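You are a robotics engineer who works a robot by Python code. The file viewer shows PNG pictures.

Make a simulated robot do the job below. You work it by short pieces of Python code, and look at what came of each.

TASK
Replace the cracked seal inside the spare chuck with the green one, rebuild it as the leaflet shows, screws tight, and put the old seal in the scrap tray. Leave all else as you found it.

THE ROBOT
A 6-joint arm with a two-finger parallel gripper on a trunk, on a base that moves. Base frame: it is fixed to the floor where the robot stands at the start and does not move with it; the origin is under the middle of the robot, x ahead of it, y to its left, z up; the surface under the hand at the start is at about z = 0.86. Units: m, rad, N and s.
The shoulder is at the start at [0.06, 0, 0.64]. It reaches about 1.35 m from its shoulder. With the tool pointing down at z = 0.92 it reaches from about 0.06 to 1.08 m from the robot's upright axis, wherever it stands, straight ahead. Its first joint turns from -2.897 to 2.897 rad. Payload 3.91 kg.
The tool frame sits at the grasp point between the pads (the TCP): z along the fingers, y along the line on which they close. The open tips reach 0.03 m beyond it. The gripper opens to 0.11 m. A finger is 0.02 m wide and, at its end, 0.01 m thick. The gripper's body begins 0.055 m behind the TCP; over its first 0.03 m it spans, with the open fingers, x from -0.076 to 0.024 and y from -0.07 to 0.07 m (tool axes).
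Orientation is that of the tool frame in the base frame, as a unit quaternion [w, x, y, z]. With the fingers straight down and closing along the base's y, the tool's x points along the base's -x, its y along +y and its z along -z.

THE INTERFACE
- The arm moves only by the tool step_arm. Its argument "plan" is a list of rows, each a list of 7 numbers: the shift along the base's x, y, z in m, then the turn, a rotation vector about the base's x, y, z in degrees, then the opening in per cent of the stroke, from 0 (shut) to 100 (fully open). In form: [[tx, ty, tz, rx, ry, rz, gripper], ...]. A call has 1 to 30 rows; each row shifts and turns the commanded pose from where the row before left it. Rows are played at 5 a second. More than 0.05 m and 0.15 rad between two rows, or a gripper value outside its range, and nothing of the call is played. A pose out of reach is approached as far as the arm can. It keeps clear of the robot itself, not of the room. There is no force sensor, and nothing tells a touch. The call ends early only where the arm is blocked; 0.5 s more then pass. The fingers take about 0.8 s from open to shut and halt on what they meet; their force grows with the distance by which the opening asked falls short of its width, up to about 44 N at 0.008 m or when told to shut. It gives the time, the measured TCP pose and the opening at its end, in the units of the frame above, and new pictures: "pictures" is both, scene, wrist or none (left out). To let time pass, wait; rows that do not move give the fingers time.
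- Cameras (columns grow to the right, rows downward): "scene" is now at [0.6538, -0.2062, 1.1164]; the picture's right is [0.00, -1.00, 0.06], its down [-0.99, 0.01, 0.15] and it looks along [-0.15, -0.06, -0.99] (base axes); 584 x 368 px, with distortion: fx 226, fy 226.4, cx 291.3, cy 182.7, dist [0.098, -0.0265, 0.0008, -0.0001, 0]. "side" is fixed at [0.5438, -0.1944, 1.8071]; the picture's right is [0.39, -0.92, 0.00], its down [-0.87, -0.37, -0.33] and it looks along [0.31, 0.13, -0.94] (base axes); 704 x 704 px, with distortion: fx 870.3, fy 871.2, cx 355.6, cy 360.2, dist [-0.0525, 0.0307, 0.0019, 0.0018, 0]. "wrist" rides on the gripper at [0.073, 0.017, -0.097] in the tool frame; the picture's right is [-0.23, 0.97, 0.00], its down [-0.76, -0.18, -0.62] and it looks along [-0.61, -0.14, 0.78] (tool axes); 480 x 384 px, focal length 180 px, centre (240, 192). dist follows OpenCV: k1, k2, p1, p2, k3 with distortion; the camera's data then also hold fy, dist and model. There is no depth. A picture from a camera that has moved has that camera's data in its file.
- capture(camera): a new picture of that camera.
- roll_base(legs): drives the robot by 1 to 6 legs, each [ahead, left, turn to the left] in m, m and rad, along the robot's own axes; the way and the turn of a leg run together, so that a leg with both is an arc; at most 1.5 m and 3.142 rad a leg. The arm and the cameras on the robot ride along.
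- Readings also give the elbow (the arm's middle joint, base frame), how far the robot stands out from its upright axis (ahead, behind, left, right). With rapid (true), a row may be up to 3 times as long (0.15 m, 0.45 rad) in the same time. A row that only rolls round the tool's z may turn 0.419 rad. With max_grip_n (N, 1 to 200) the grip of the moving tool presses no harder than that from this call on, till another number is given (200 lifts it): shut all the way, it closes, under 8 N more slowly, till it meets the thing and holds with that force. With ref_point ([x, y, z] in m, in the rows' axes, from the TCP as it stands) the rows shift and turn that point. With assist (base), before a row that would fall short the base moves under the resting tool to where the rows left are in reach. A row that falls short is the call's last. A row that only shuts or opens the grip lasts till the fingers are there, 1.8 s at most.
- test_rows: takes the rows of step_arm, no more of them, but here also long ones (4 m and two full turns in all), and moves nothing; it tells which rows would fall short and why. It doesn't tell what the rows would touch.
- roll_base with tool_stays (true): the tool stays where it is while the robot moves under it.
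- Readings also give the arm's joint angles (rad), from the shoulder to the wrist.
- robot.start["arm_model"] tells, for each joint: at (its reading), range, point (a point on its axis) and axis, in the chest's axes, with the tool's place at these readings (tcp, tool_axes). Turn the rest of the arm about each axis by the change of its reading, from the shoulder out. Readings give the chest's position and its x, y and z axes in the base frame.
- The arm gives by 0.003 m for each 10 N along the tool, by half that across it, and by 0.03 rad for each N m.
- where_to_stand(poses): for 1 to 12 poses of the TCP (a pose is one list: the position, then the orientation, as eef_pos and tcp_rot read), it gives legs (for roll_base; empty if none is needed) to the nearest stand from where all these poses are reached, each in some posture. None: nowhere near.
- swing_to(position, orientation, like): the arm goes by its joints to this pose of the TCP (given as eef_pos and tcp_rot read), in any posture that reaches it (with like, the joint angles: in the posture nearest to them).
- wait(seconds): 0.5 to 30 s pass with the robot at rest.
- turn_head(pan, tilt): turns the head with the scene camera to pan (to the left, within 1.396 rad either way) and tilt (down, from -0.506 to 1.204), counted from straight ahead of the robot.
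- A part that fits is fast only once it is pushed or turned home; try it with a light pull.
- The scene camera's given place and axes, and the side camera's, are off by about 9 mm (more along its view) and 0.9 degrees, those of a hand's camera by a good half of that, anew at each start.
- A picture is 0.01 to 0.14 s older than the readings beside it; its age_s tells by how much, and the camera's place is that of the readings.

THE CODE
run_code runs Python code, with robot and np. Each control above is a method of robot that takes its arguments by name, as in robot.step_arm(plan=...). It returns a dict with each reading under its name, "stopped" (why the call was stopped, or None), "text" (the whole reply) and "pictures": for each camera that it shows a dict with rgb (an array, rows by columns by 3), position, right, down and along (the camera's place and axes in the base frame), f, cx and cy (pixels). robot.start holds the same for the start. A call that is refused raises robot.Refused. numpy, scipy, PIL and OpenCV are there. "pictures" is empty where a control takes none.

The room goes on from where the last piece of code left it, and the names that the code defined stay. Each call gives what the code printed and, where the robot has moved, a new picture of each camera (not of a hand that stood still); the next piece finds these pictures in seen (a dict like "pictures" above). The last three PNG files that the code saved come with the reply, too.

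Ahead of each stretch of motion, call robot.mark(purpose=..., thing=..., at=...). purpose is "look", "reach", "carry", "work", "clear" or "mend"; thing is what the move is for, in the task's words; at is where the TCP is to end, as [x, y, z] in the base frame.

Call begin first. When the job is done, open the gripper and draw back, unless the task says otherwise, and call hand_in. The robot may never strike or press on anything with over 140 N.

Request:
begin()

```text
The code runs in /workdir/runs/start0.
clock: 0.0
eef_pos: [0.5588, -0.2006, 1.09]
tcp_rot: [-0.001, -0.001, 1.0, 0.0]
opening: 0.1103
joint angles: [0.382, -0.096, 0.0, 1.634, 0.0, 1.602, -0.382]
elbow: [0.0496, 0.0042, 1.2359]
robot x, y, heading: [-0.0003, 0.0036, 0.004]
stands out: [0.681, 0.305, 0.305, 0.305]
chest position: [0.062, -0.0002, 0.6395]
chest axes: [[1.0, 0.0, -0.0024], [0.0, 1.0, 0.0006], [0.0024, -0.0006, 1.0]]
head pan, tilt: [-0.061, 0.148]
at 0 s; pictures: scene, wrist, side
```

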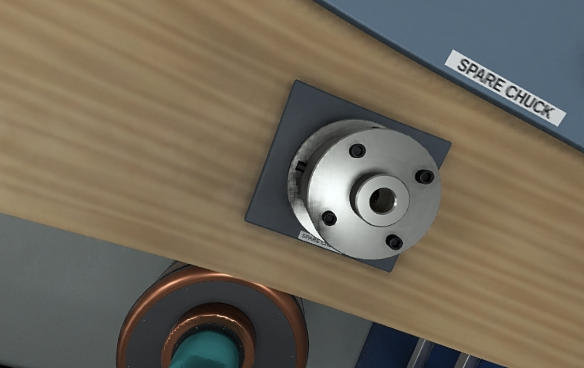

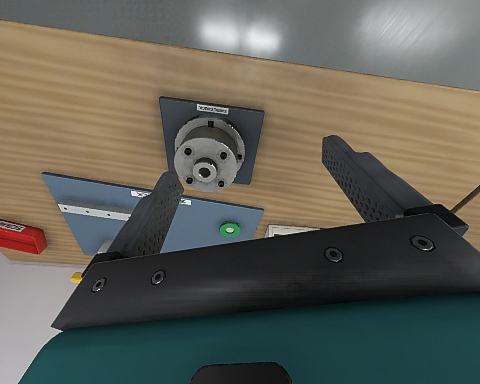

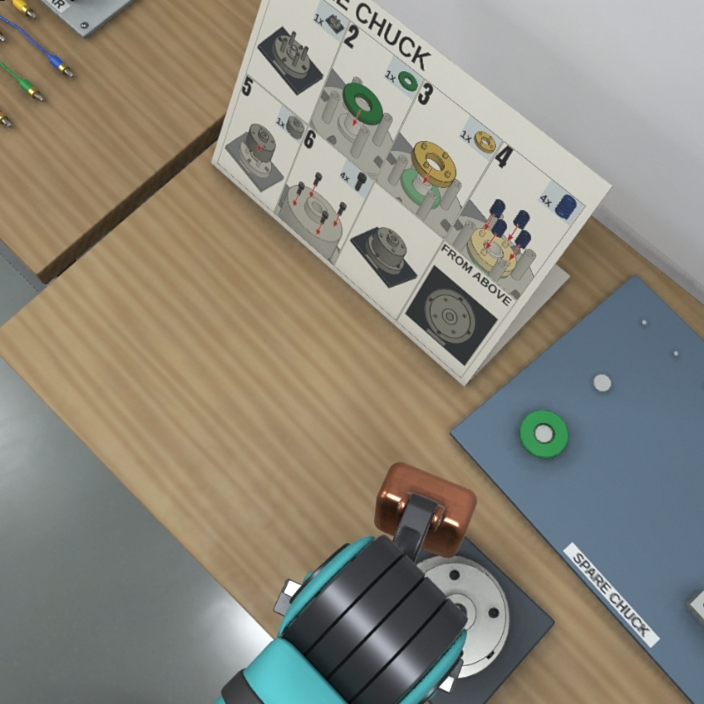

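```python
import json
def show(d,ind=0):
    for k,v in d.items():
        if isinstance(v,dict):
            print(' '*ind+str(k)+':'); show(v,ind+2)
        elif isinstance(v,np.ndarray) and v.size>30:
            print(' '*ind+str(k),v.shape)
        else: print(' '*ind+str(k),v)
show(robot.start)
print([m for m in dir(robot) if not m.startswith('_')])
from PIL import Image
import cv2
im=robot.start['pictures']['side']['rgb']
Image.fromarray(im[0:400,200:630]).resize((1290,1200),Image.LANCZOS).save('leaf.png')
```

```text
stopped None
text clock: 0.0
eef_pos: [0.5588, -0.2006, 1.09]
tcp_rot: [-0.001, -0.001, 1.0, 0.0]
opening: 0.1103
joint angles: [0.382, -0.096, 0.0, 1.634, 0.0, 1.602, -0.382]
elbow: [0.0496, 0.0042, 1.2359]
robot x, y, heading: [-0.0003, 0.0036, 0.004]
stands out: [0.681, 0.305, 0.305, 0.305]
chest position: [0.062, -0.0002, 0.6395]
chest axes: [[1.0, 0.0, -0.0024], [0.0, 1.0, 0.0006], [0.0024, -0.0006, 1.0]]
head pan, tilt: [-0.061, 0.148]
clock 0.0
eef_pos [0.5588, -0.2006, 1.09]
tcp_rot [-0.001, -0.001, 1.0, 0.0]
opening 0.1103
joint angles [0.382, -0.096, 0.0, 1.634, 0.0, 1.602, -0.382]
elbow [0.0496, 0.0042, 1.2359]
robot x, y, heading [-0.0003, 0.0036, 0.004]
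stands out [0.681, 0.305, 0.305, 0.305]
chest position [0.062, -0.0002, 0.6395]
chest axes [[1.0, 0.0, -0.0024], [0.0, 1.0, 0.0006], [0.0024, -0.0006, 1.0]]
head pan, tilt [-0.061, 0.148]
pictures:
  scene:
    position [ 0.6538 -0.2062  1.1164]
    right [ 1.000e-04 -9.982e-01  6.010e-02]
    down [-0.9889  0.0089  0.1485]
    along [-0.1488 -0.0594 -0.9871]
    f 226.0
    cx 291.3
    cy 182.7
    fy 226.4
    dist [ 0.098  -0.0265  0.0008 -0.0001  0.    ]
    model radial
    age_s 0.025
    rgb (368, 584, 3)
  wrist:
    position [ 0.4879 -0.1833  1.1887]
    right [0.2287 0.9735 0.0014]
    down [ 0.7616 -0.1798  0.6227]
    along [ 0.6064 -0.1413 -0.7824]
    f 180.5
    cx 240.0
    cy 192.0
    age_s 0.033
    rgb (384, 480, 3)
  side:
    position [ 0.5438 -0.1944  1.8071]
    right [ 0.3897 -0.921   0.    ]
    down [-0.8689 -0.3676 -0.3316]
    along [ 0.3054  0.1292 -0.9434]
    f 870.3
    cx 355.6
    cy 360.2
    fy 871.2
    dist [-0.0525  0.0307  0.0019  0.0018  0.    ]
    model radial
    age_s 0.03
    rgb (704, 704, 3)
arm_model:
  at [0.38153, -0.09564, 0.0, 1.63363, 0.00017, 1.60204, -0.38153]
  range [[-2.86234, 2.86234], [-1.46608, 2.05949], [0.0, 0.0], [0.03491, 2.56563], [-2.86234, 2.86234], [-2.00713, 2.00713], [-3.00197, 3.00197]]
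  point [[-0.0012, 0.0003, -0.1493], [-0.0016, 0.0004, 0.0007], [-0.0178, 0.0068, 0.1777], [-0.0128, 0.0047, 0.5951], [0.1481, -0.0599, 0.6475], [0.4932, -0.1984, 0.6607], [0.4935, -0.1984, 0.5907]]
  axis [[0.0024, -0.0006, -1.0], [0.3724, 0.9281, 0.0004], [0.0, 0.0, 0.0], [0.3724, 0.9281, 0.0004], [0.9275, -0.3721, 0.0353], [0.3724, 0.9281, 0.0006], [0.004, -0.001, -1.0]]
  slides [False, False, False, False, False, False, False]
  tcp [0.494, -0.1986, 0.4557]
  tool_axes [[-1.0, 0.0, -0.004], [0.0, 1.0, -0.001], [0.004, -0.001, -1.0]]
['Refused', 'start']
at 0 s; pictures: leaf.png
```

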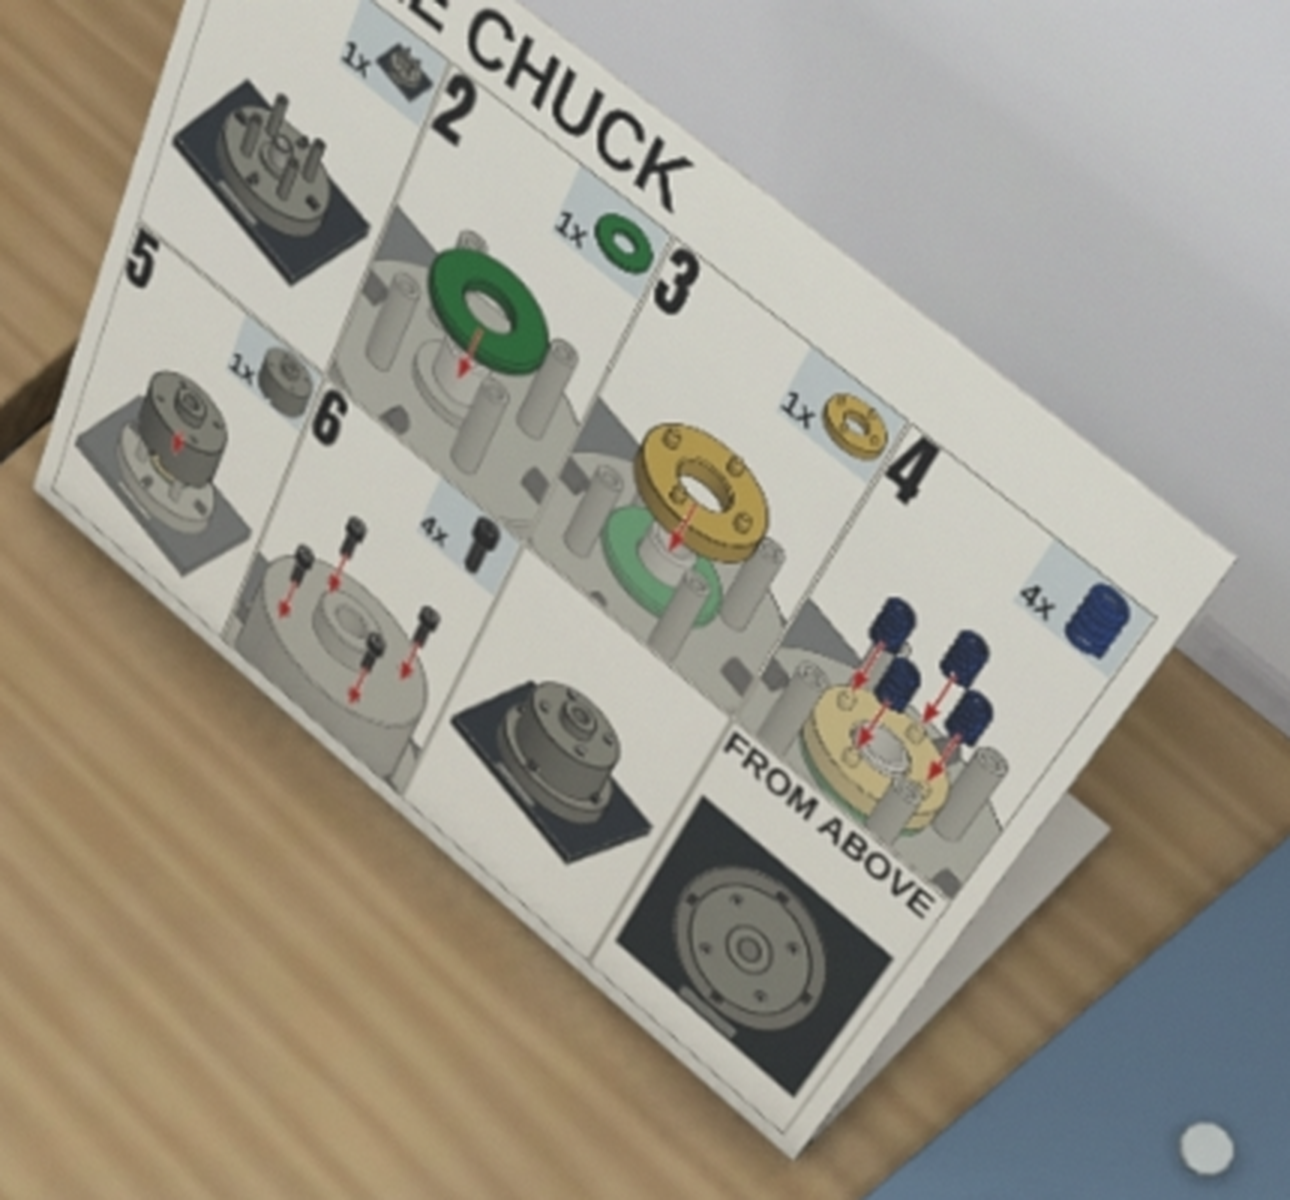

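```python
P0=robot.start['pictures']
def up(im,name,box=None,s=3):
    if box is not None:
        x0,y0,x1,y1=[int(round(b)) for b in box]; im=im[max(y0,0):y1,max(x0,0):x1]
    Image.fromarray(im).resize((int(im.shape[1]*s),int(im.shape[0]*s)),Image.BICUBIC).save(name)
up(np.ascontiguousarray(P0['wrist']['rgb'][::-1,::-1]),'w.png',(160,60,480,320),4)
up(P0['scene']['rgb'],'s.png',(220,50,480,290),5)
up(P0['side']['rgb'],'sd.png',(380,260,704,704),3)
```

```text
at 0 s; pictures: w.png, s.png, sd.png
```

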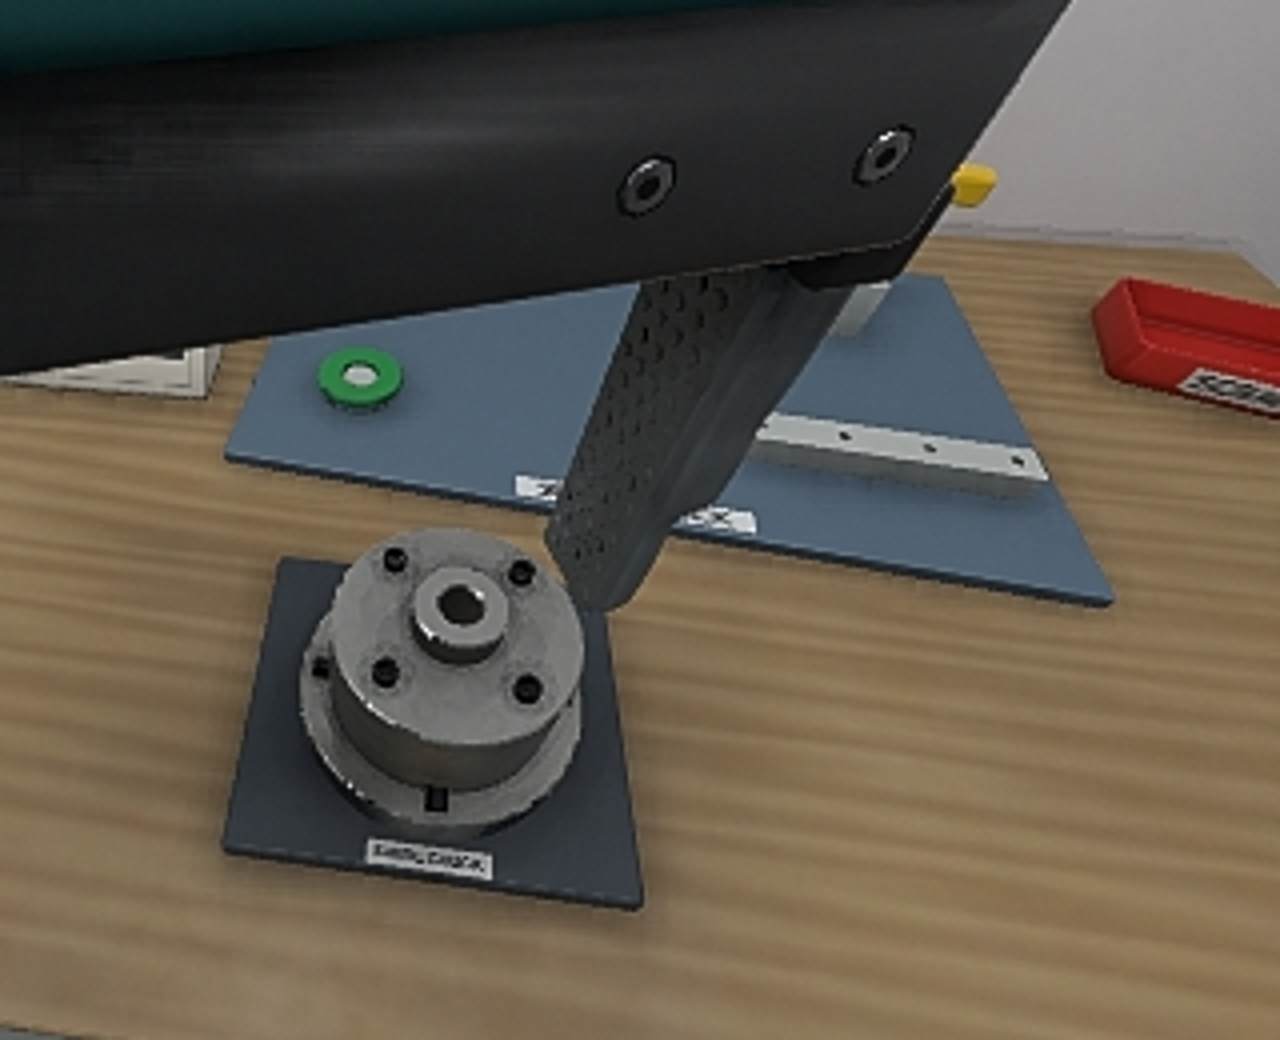

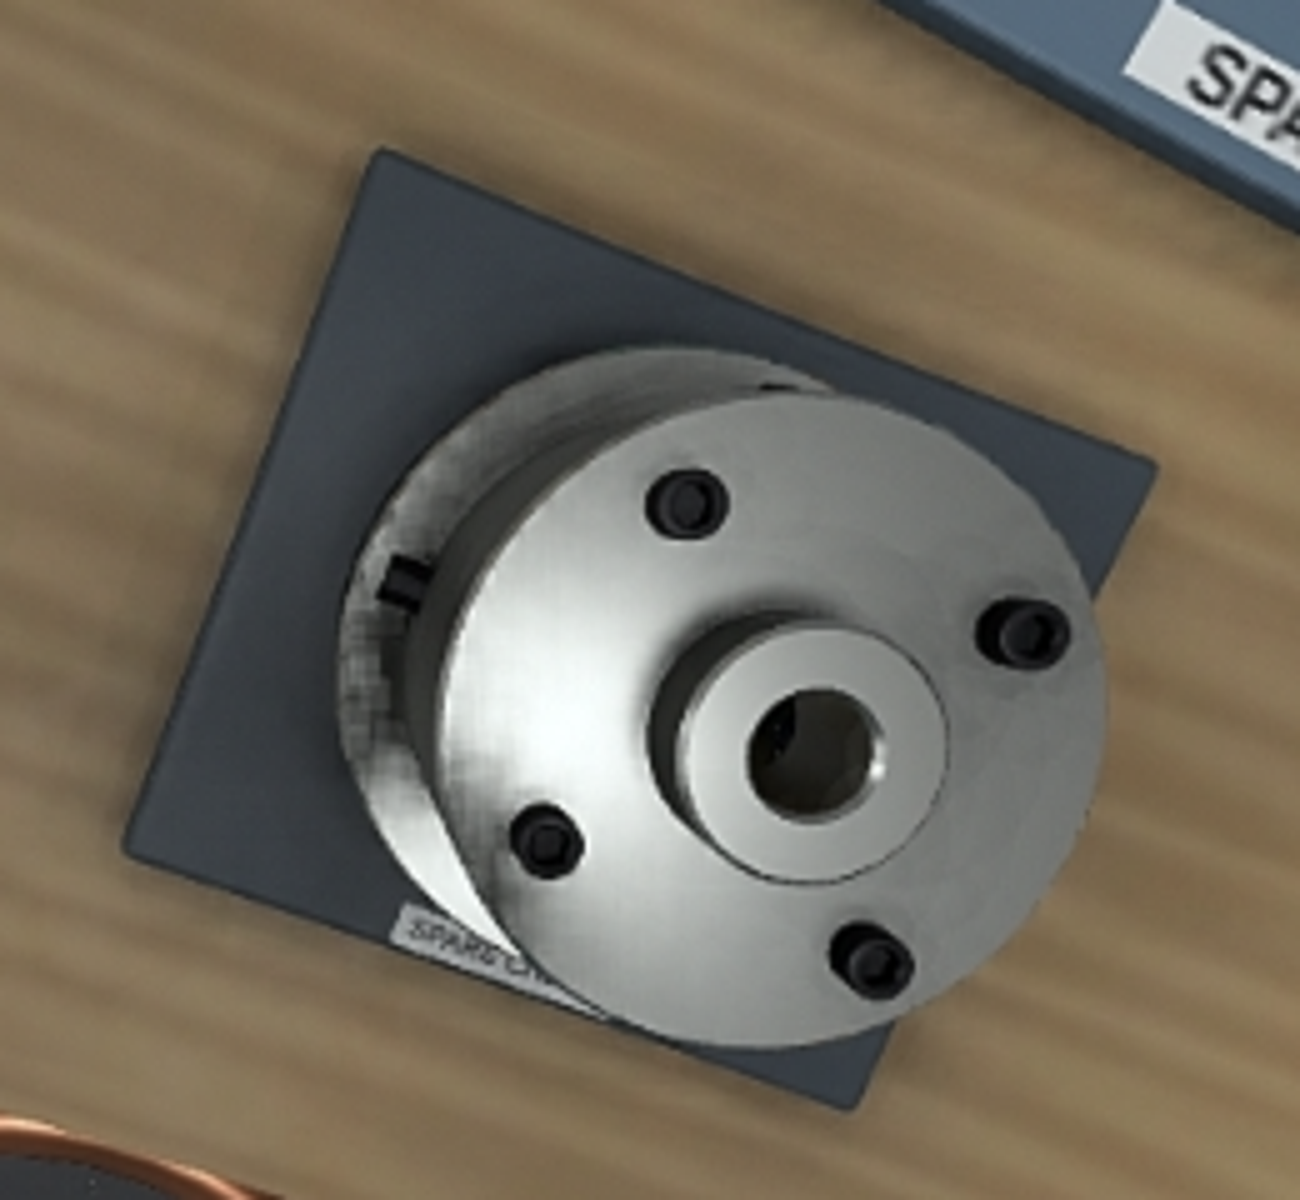

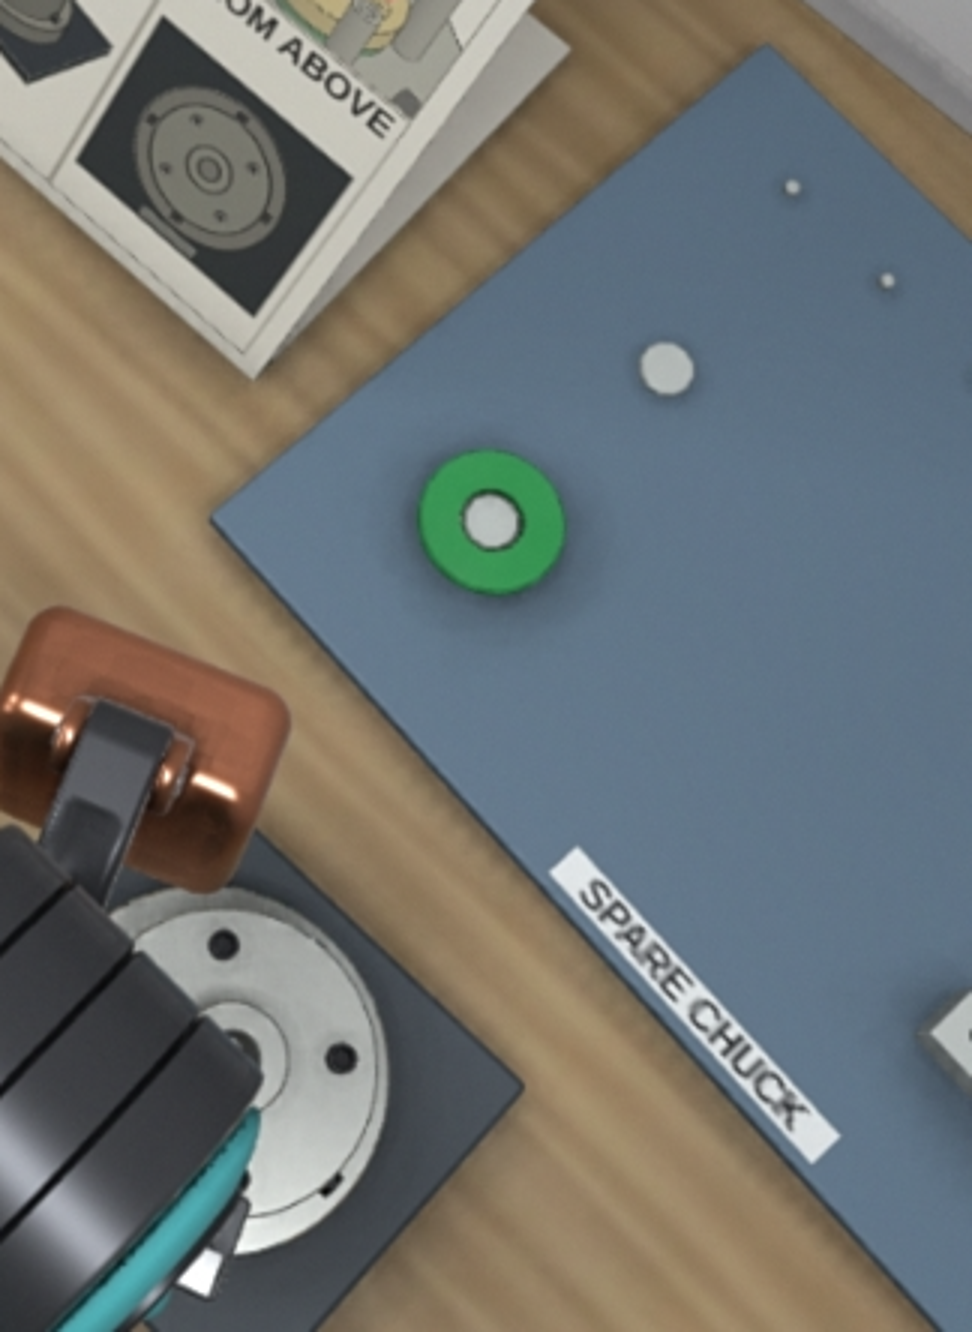

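```python
robot.mark(purpose="look",thing="mat, tool and scrap tray",at=[0.5588,-0.2006,1.09])
r=robot.turn_head(pan=-0.6,tilt=-0.5)
print(r['text'])
P1=r['pictures']['scene']
show({k:v for k,v in P1.items()})
up(P1['rgb'],'s.png',None,2.5)
```

```text
clock: 1.4
eef_pos: [0.5589, -0.2002, 1.0898]
tcp_rot: [-0.001, -0.001, 1.0, 0.0]
opening: 0.1103
joint angles: [0.38, -0.096, 0.0, 1.634, 0.0, 1.602, -0.38]
elbow: [0.0496, 0.0042, 1.2359]
robot x, y, heading: [-0.0003, 0.0036, 0.004]
stands out: [0.722, 0.305, 0.305, 0.305]
chest position: [0.062, -0.0002, 0.6395]
chest axes: [[1.0, 0.0, -0.0024], [0.0, 1.0, 0.0006], [0.0024, -0.0006, 1.0]]
head pan, tilt: [-0.602, -0.497]
position [ 0.7156 -0.2439  1.1566]
right [ 0.0011 -0.8247  0.5655]
down [-0.8794 -0.27   -0.3921]
along [ 0.4761 -0.4969 -0.7255]
f 226.0
cx 291.3
cy 182.7
fy 226.4
dist [ 0.098  -0.0265  0.0008 -0.0001  0.    ]
model radial
age_s 0.021
rgb (368, 584, 3)
at 1 s; pictures: scene, wrist, side, s.png
```

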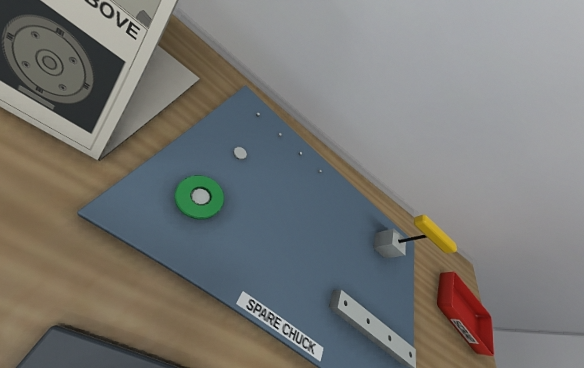

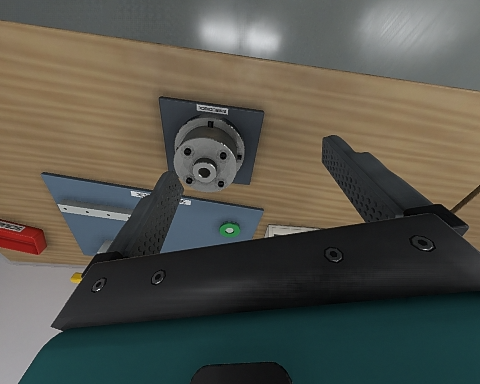

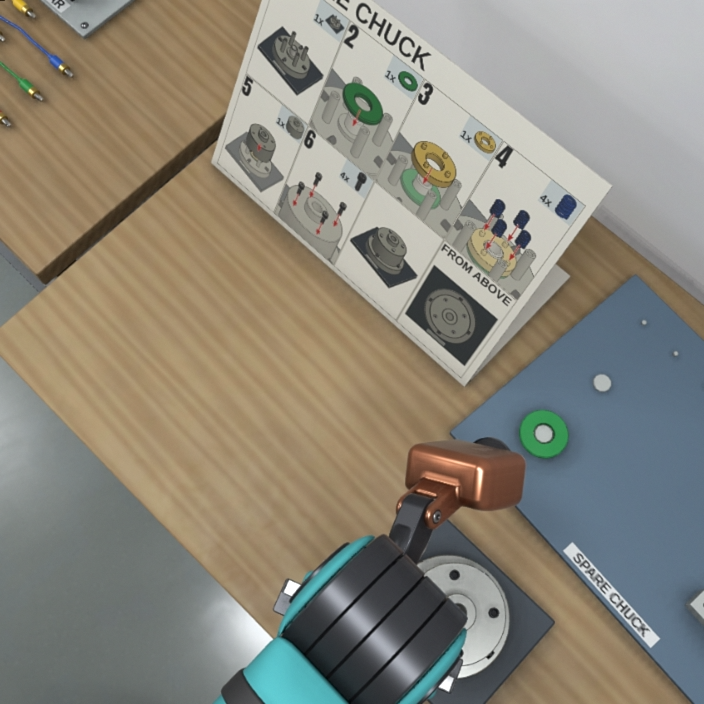

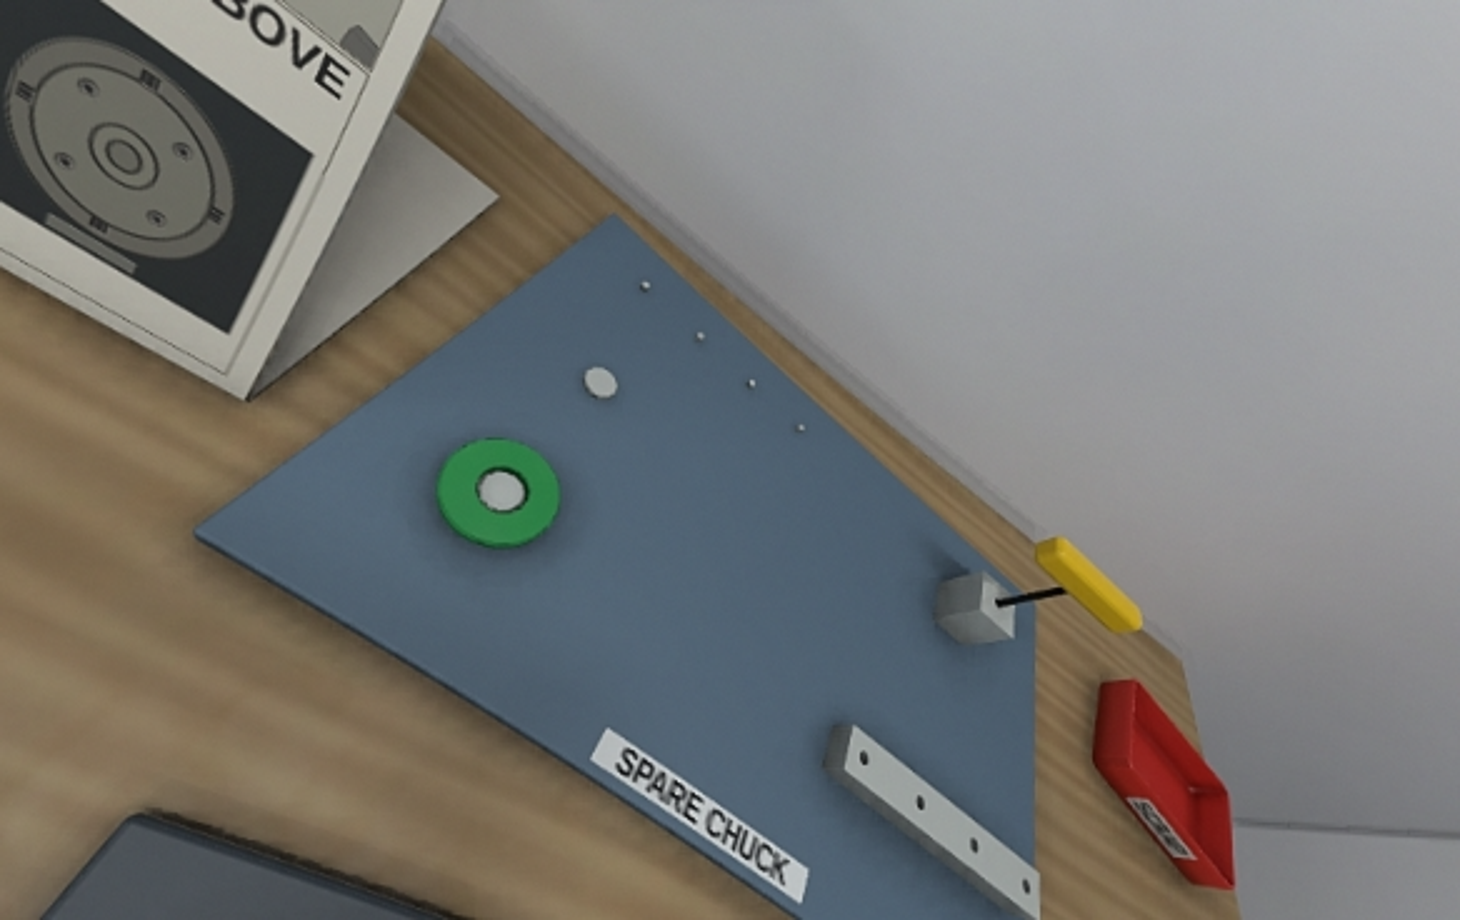

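```python
import pickle, os
from scipy.spatial.transform import Rotation as Rot
LOG={}
def keep(name,r,cams=None):
    d={'pos':np.array(r['eef_pos']),'quat':np.array(r['tcp_rot']),'open':r['opening'],'head':r.get('head pan, tilt'),'joints':r.get('joint angles'),'pics':{k:v for k,v in r['pictures'].items()}}
    LOG[name]=d; return d
keep('start',robot.start); keep('h1',r)
robot.mark(purpose="look",thing="leaflet",at=[0.5588,-0.2006,1.09])
r=robot.turn_head(pan=0.55,tilt=-0.5); keep('h2',r)
print(r['text'])
up(r['pictures']['scene']['rgb'],'s.png',None,2.7)
```

```text
clock: 3.2
eef_pos: [0.5589, -0.2002, 1.0898]
tcp_rot: [-0.001, -0.001, 1.0, 0.0]
opening: 0.1103
joint angles: [0.38, -0.096, 0.0, 1.634, 0.0, 1.602, -0.38]
elbow: [0.0496, 0.0042, 1.2359]
robot x, y, heading: [-0.0003, 0.0036, 0.004]
stands out: [0.723, 0.305, 0.305, 0.305]
chest position: [0.062, -0.0002, 0.6395]
chest axes: [[1.0, 0.0, -0.0024], [0.0, 1.0, 0.0006], [0.0024, -0.0006, 1.0]]
head pan, tilt: [0.548, -0.497]
at 3 s; pictures: scene, wrist, side, s.png
```

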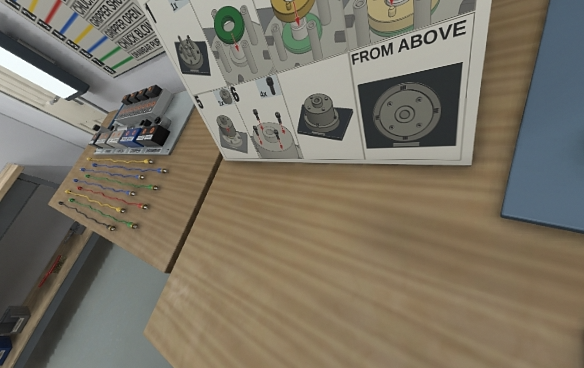

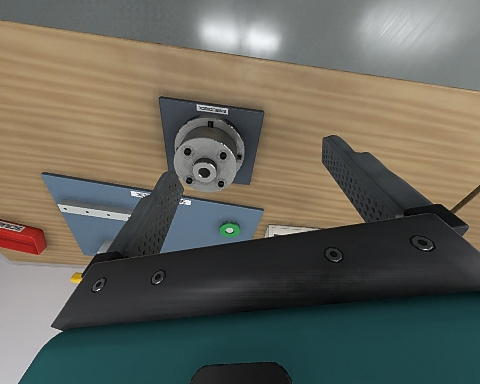

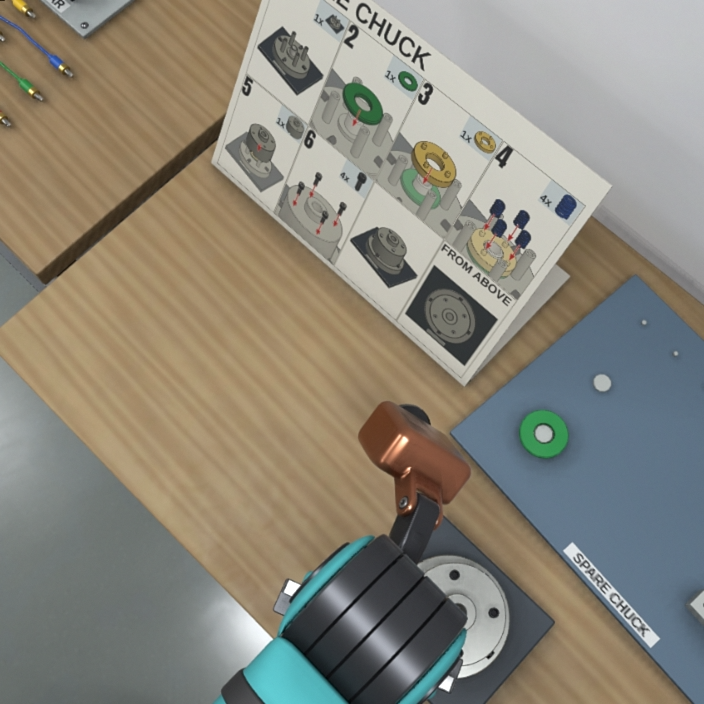

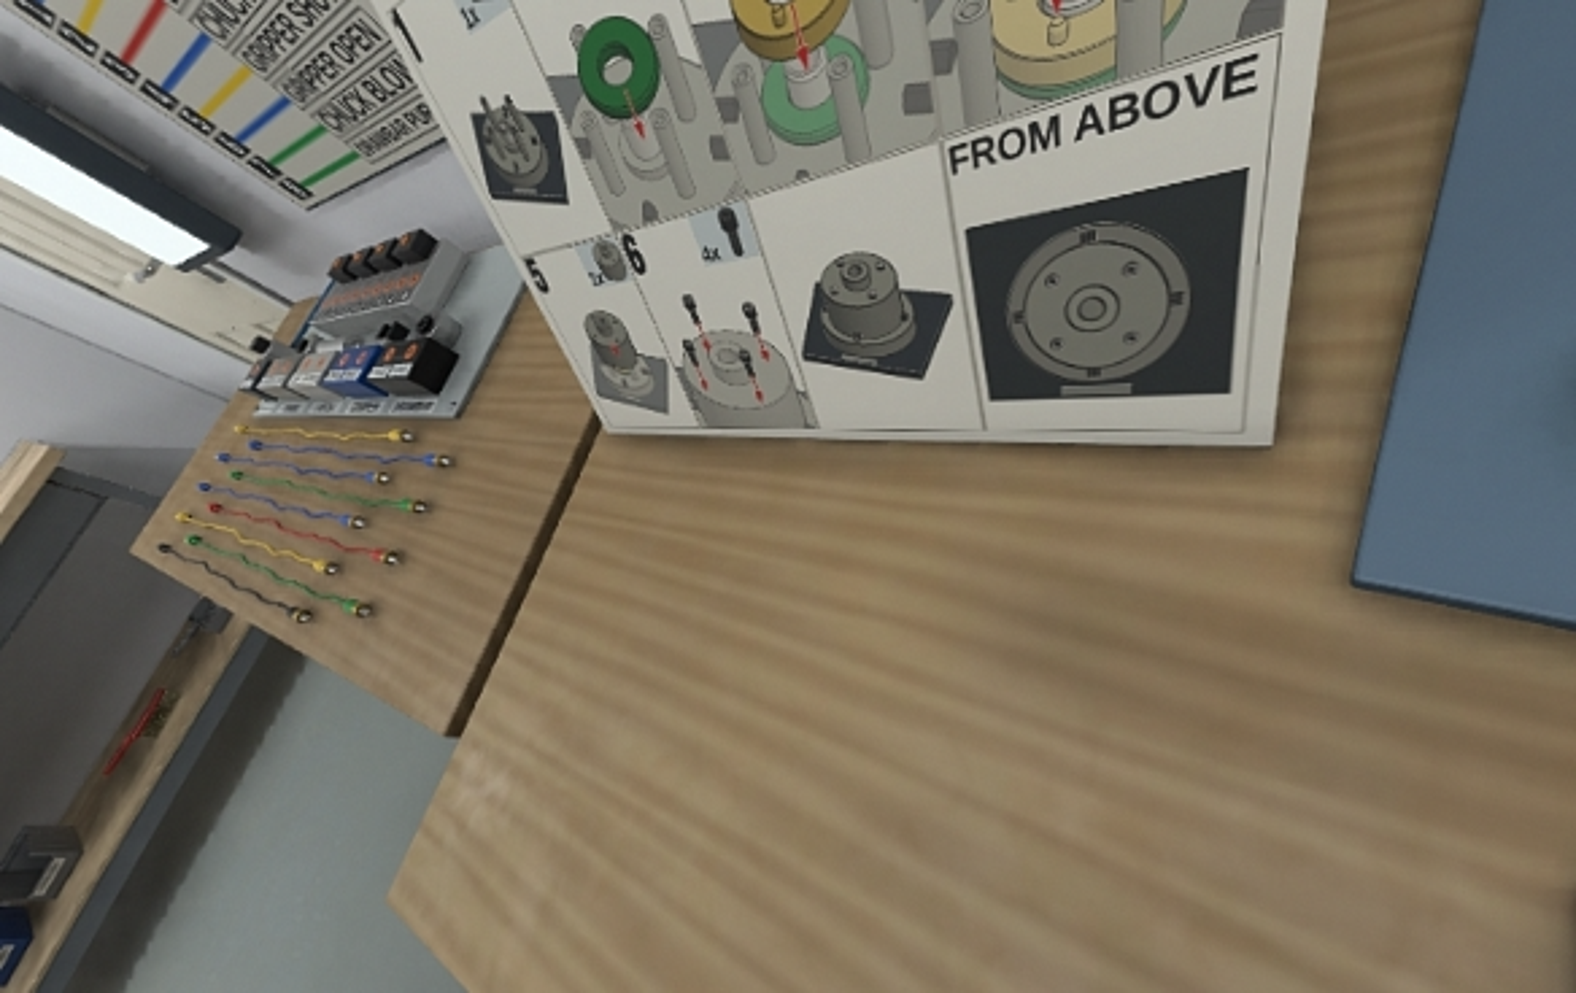

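```python
im=P0['side']['rgb']
src=np.float32([[211,163],[465,386],[612,186],[278,-62]])
W,H=1500,1100
dst=np.float32([[0,H],[W,H],[W,0],[0,0]])
M=cv2.getPerspectiveTransform(src,dst)
Image.fromarray(cv2.warpPerspective(im,M,(W,H),flags=cv2.INTER_CUBIC)).save('leaf.png')
robot.mark(purpose="look",thing="key, screw rack and scrap tray",at=[0.5588,-0.2006,1.09])
r=robot.turn_head(pan=-0.65,tilt=0.0); keep('h3',r)
print(r['text'])
up(r['pictures']['scene']['rgb'],'s.png',None,2.7)
```

```text
clock: 5.0
eef_pos: [0.5589, -0.2002, 1.0898]
tcp_rot: [-0.001, -0.001, 1.0, 0.0]
opening: 0.1103
joint angles: [0.38, -0.096, 0.0, 1.634, 0.0, 1.602, -0.38]
elbow: [0.0496, 0.0042, 1.2359]
robot x, y, heading: [-0.0003, 0.0036, 0.004]
stands out: [0.686, 0.305, 0.305, 0.305]
chest position: [0.062, -0.0002, 0.6395]
chest axes: [[1.0, 0.0, -0.0024], [0.0, 1.0, 0.0006], [0.0024, -0.0006, 1.0]]
head pan, tilt: [-0.649, 0.0]
at 5 s; pictures: scene, wrist, side, leaf.png, s.png
```

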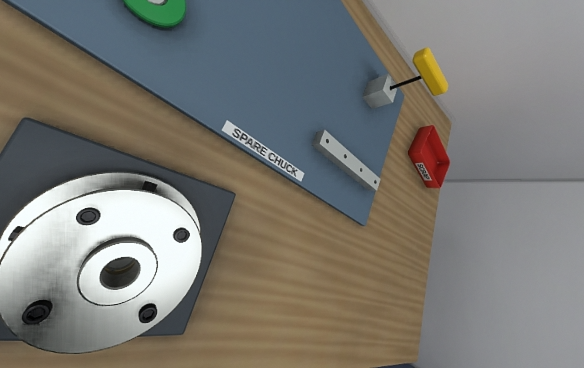

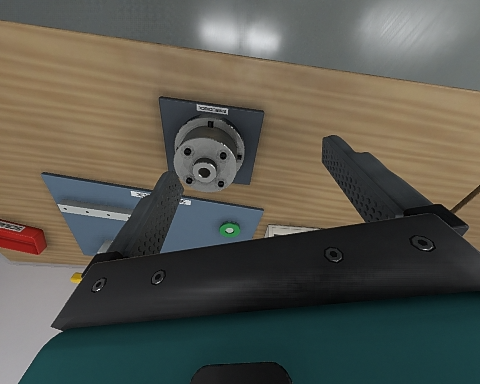

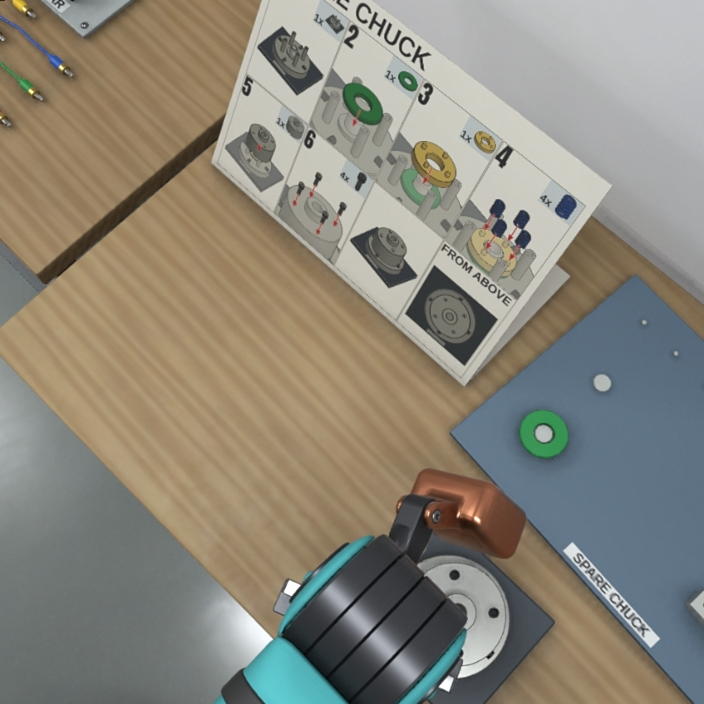

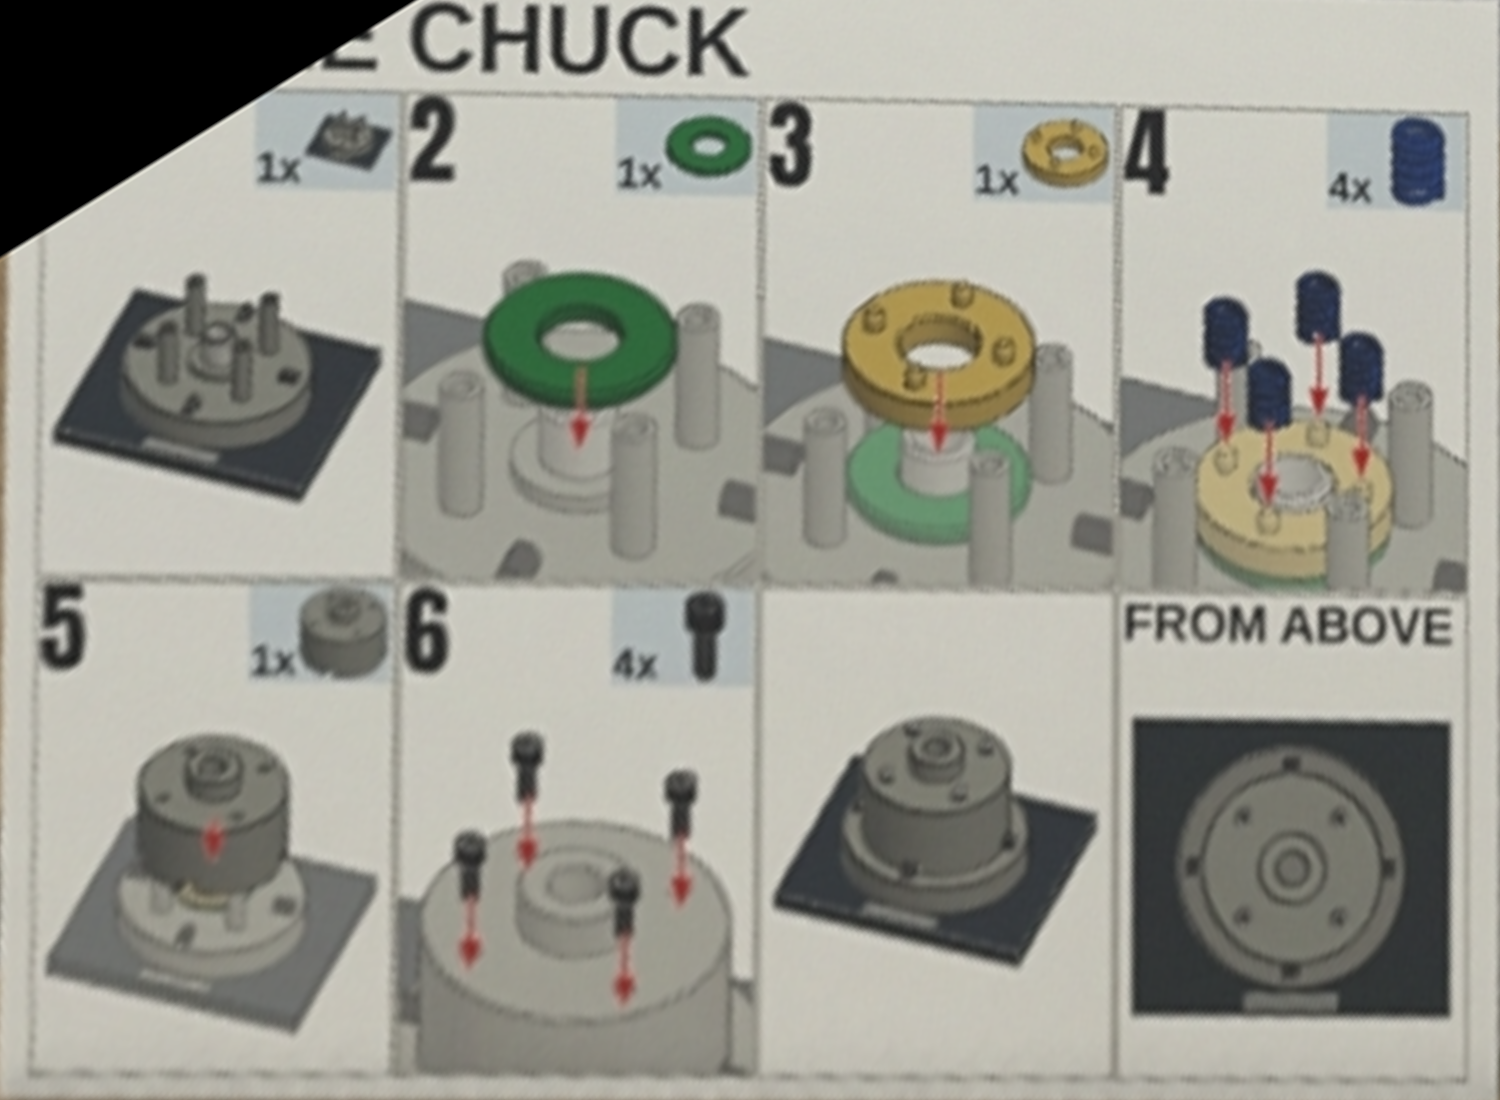

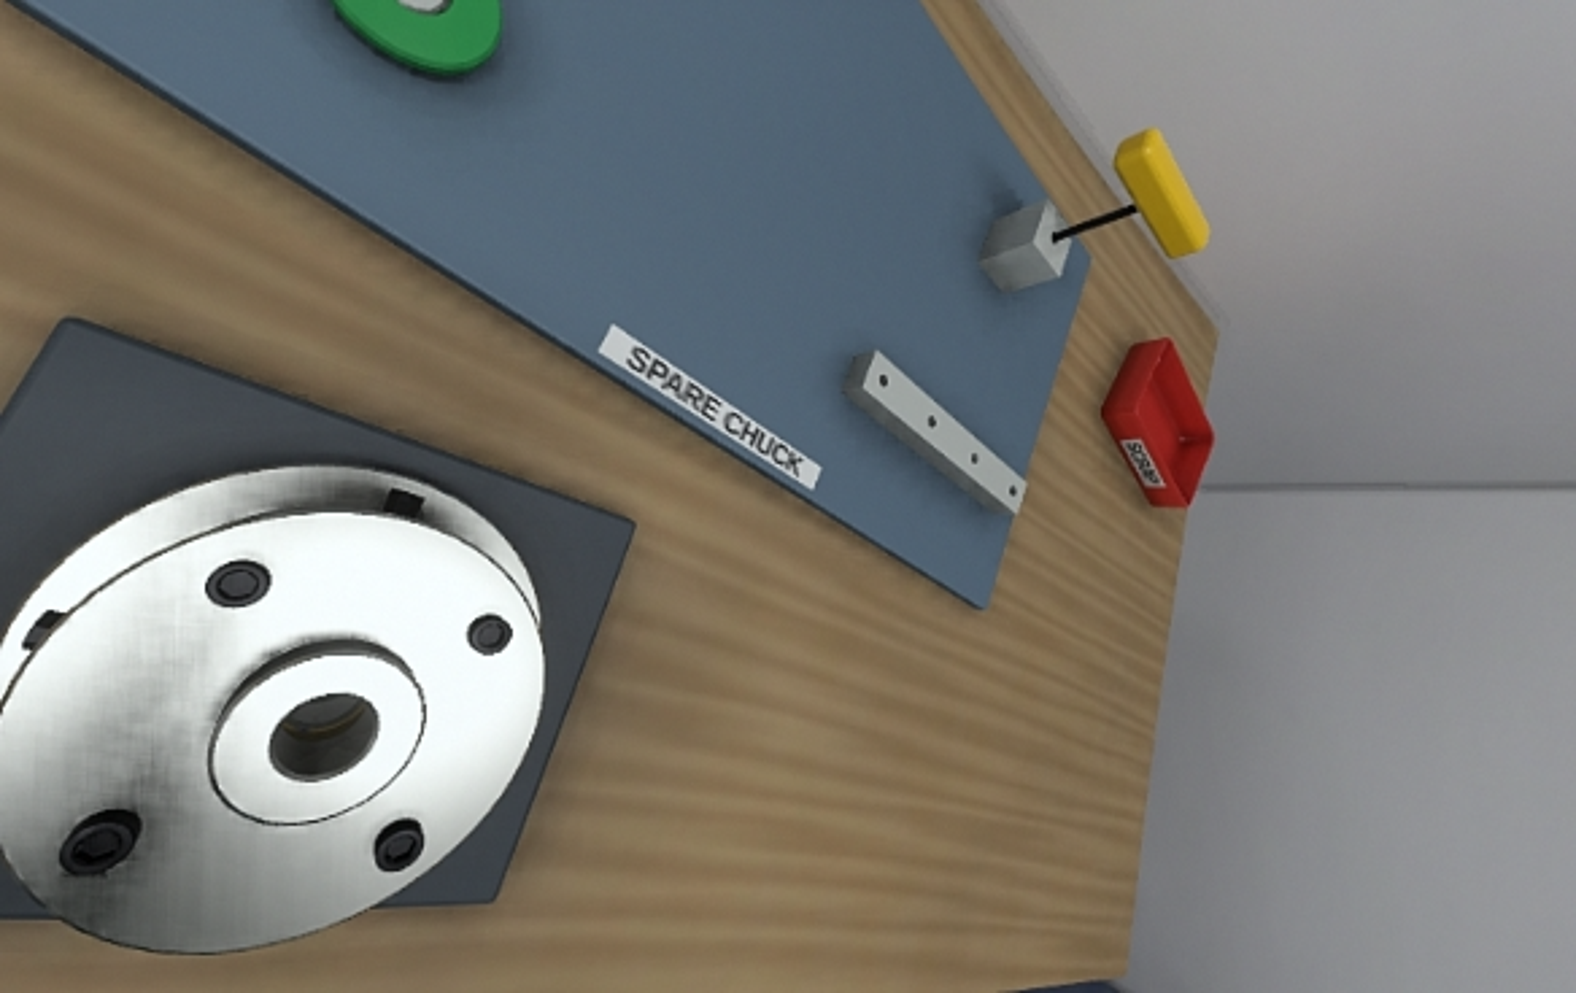

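```python
robot.mark(purpose="look",thing="fingers and chuck",at=[0.5588,-0.2006,1.09])
r=robot.turn_head(pan=0.0,tilt=0.6); keep('h4',r)
print(r['text'])
p=r['pictures']['scene']
print(p['position'],p['right'],p['down'],p['along'])
up(r['pictures']['scene']['rgb'],'s.png',None,2.7)
```

```text
clock: 6.4
eef_pos: [0.5589, -0.2002, 1.0898]
tcp_rot: [-0.001, -0.001, 1.0, 0.0]
opening: 0.1103
joint angles: [0.38, -0.096, 0.0, 1.634, 0.0, 1.602, -0.38]
elbow: [0.0496, 0.0042, 1.2359]
robot x, y, heading: [-0.0003, 0.0036, 0.004]
stands out: [0.67, 0.305, 0.305, 0.305]
chest position: [0.062, -0.0002, 0.6395]
chest axes: [[1.0, 0.0, -0.0024], [0.0, 1.0, 0.0006], [0.0024, -0.0006, 1.0]]
head pan, tilt: [-0.091, 0.518]
cut short: leg 1
[ 0.6153 -0.2087  1.1201] [ 2.00e-04 -9.96e-01  8.93e-02] [-0.8681  0.0442  0.4944] [-0.4964 -0.0776 -0.8646]
at 6 s; pictures: scene, wrist, side, s.png
```

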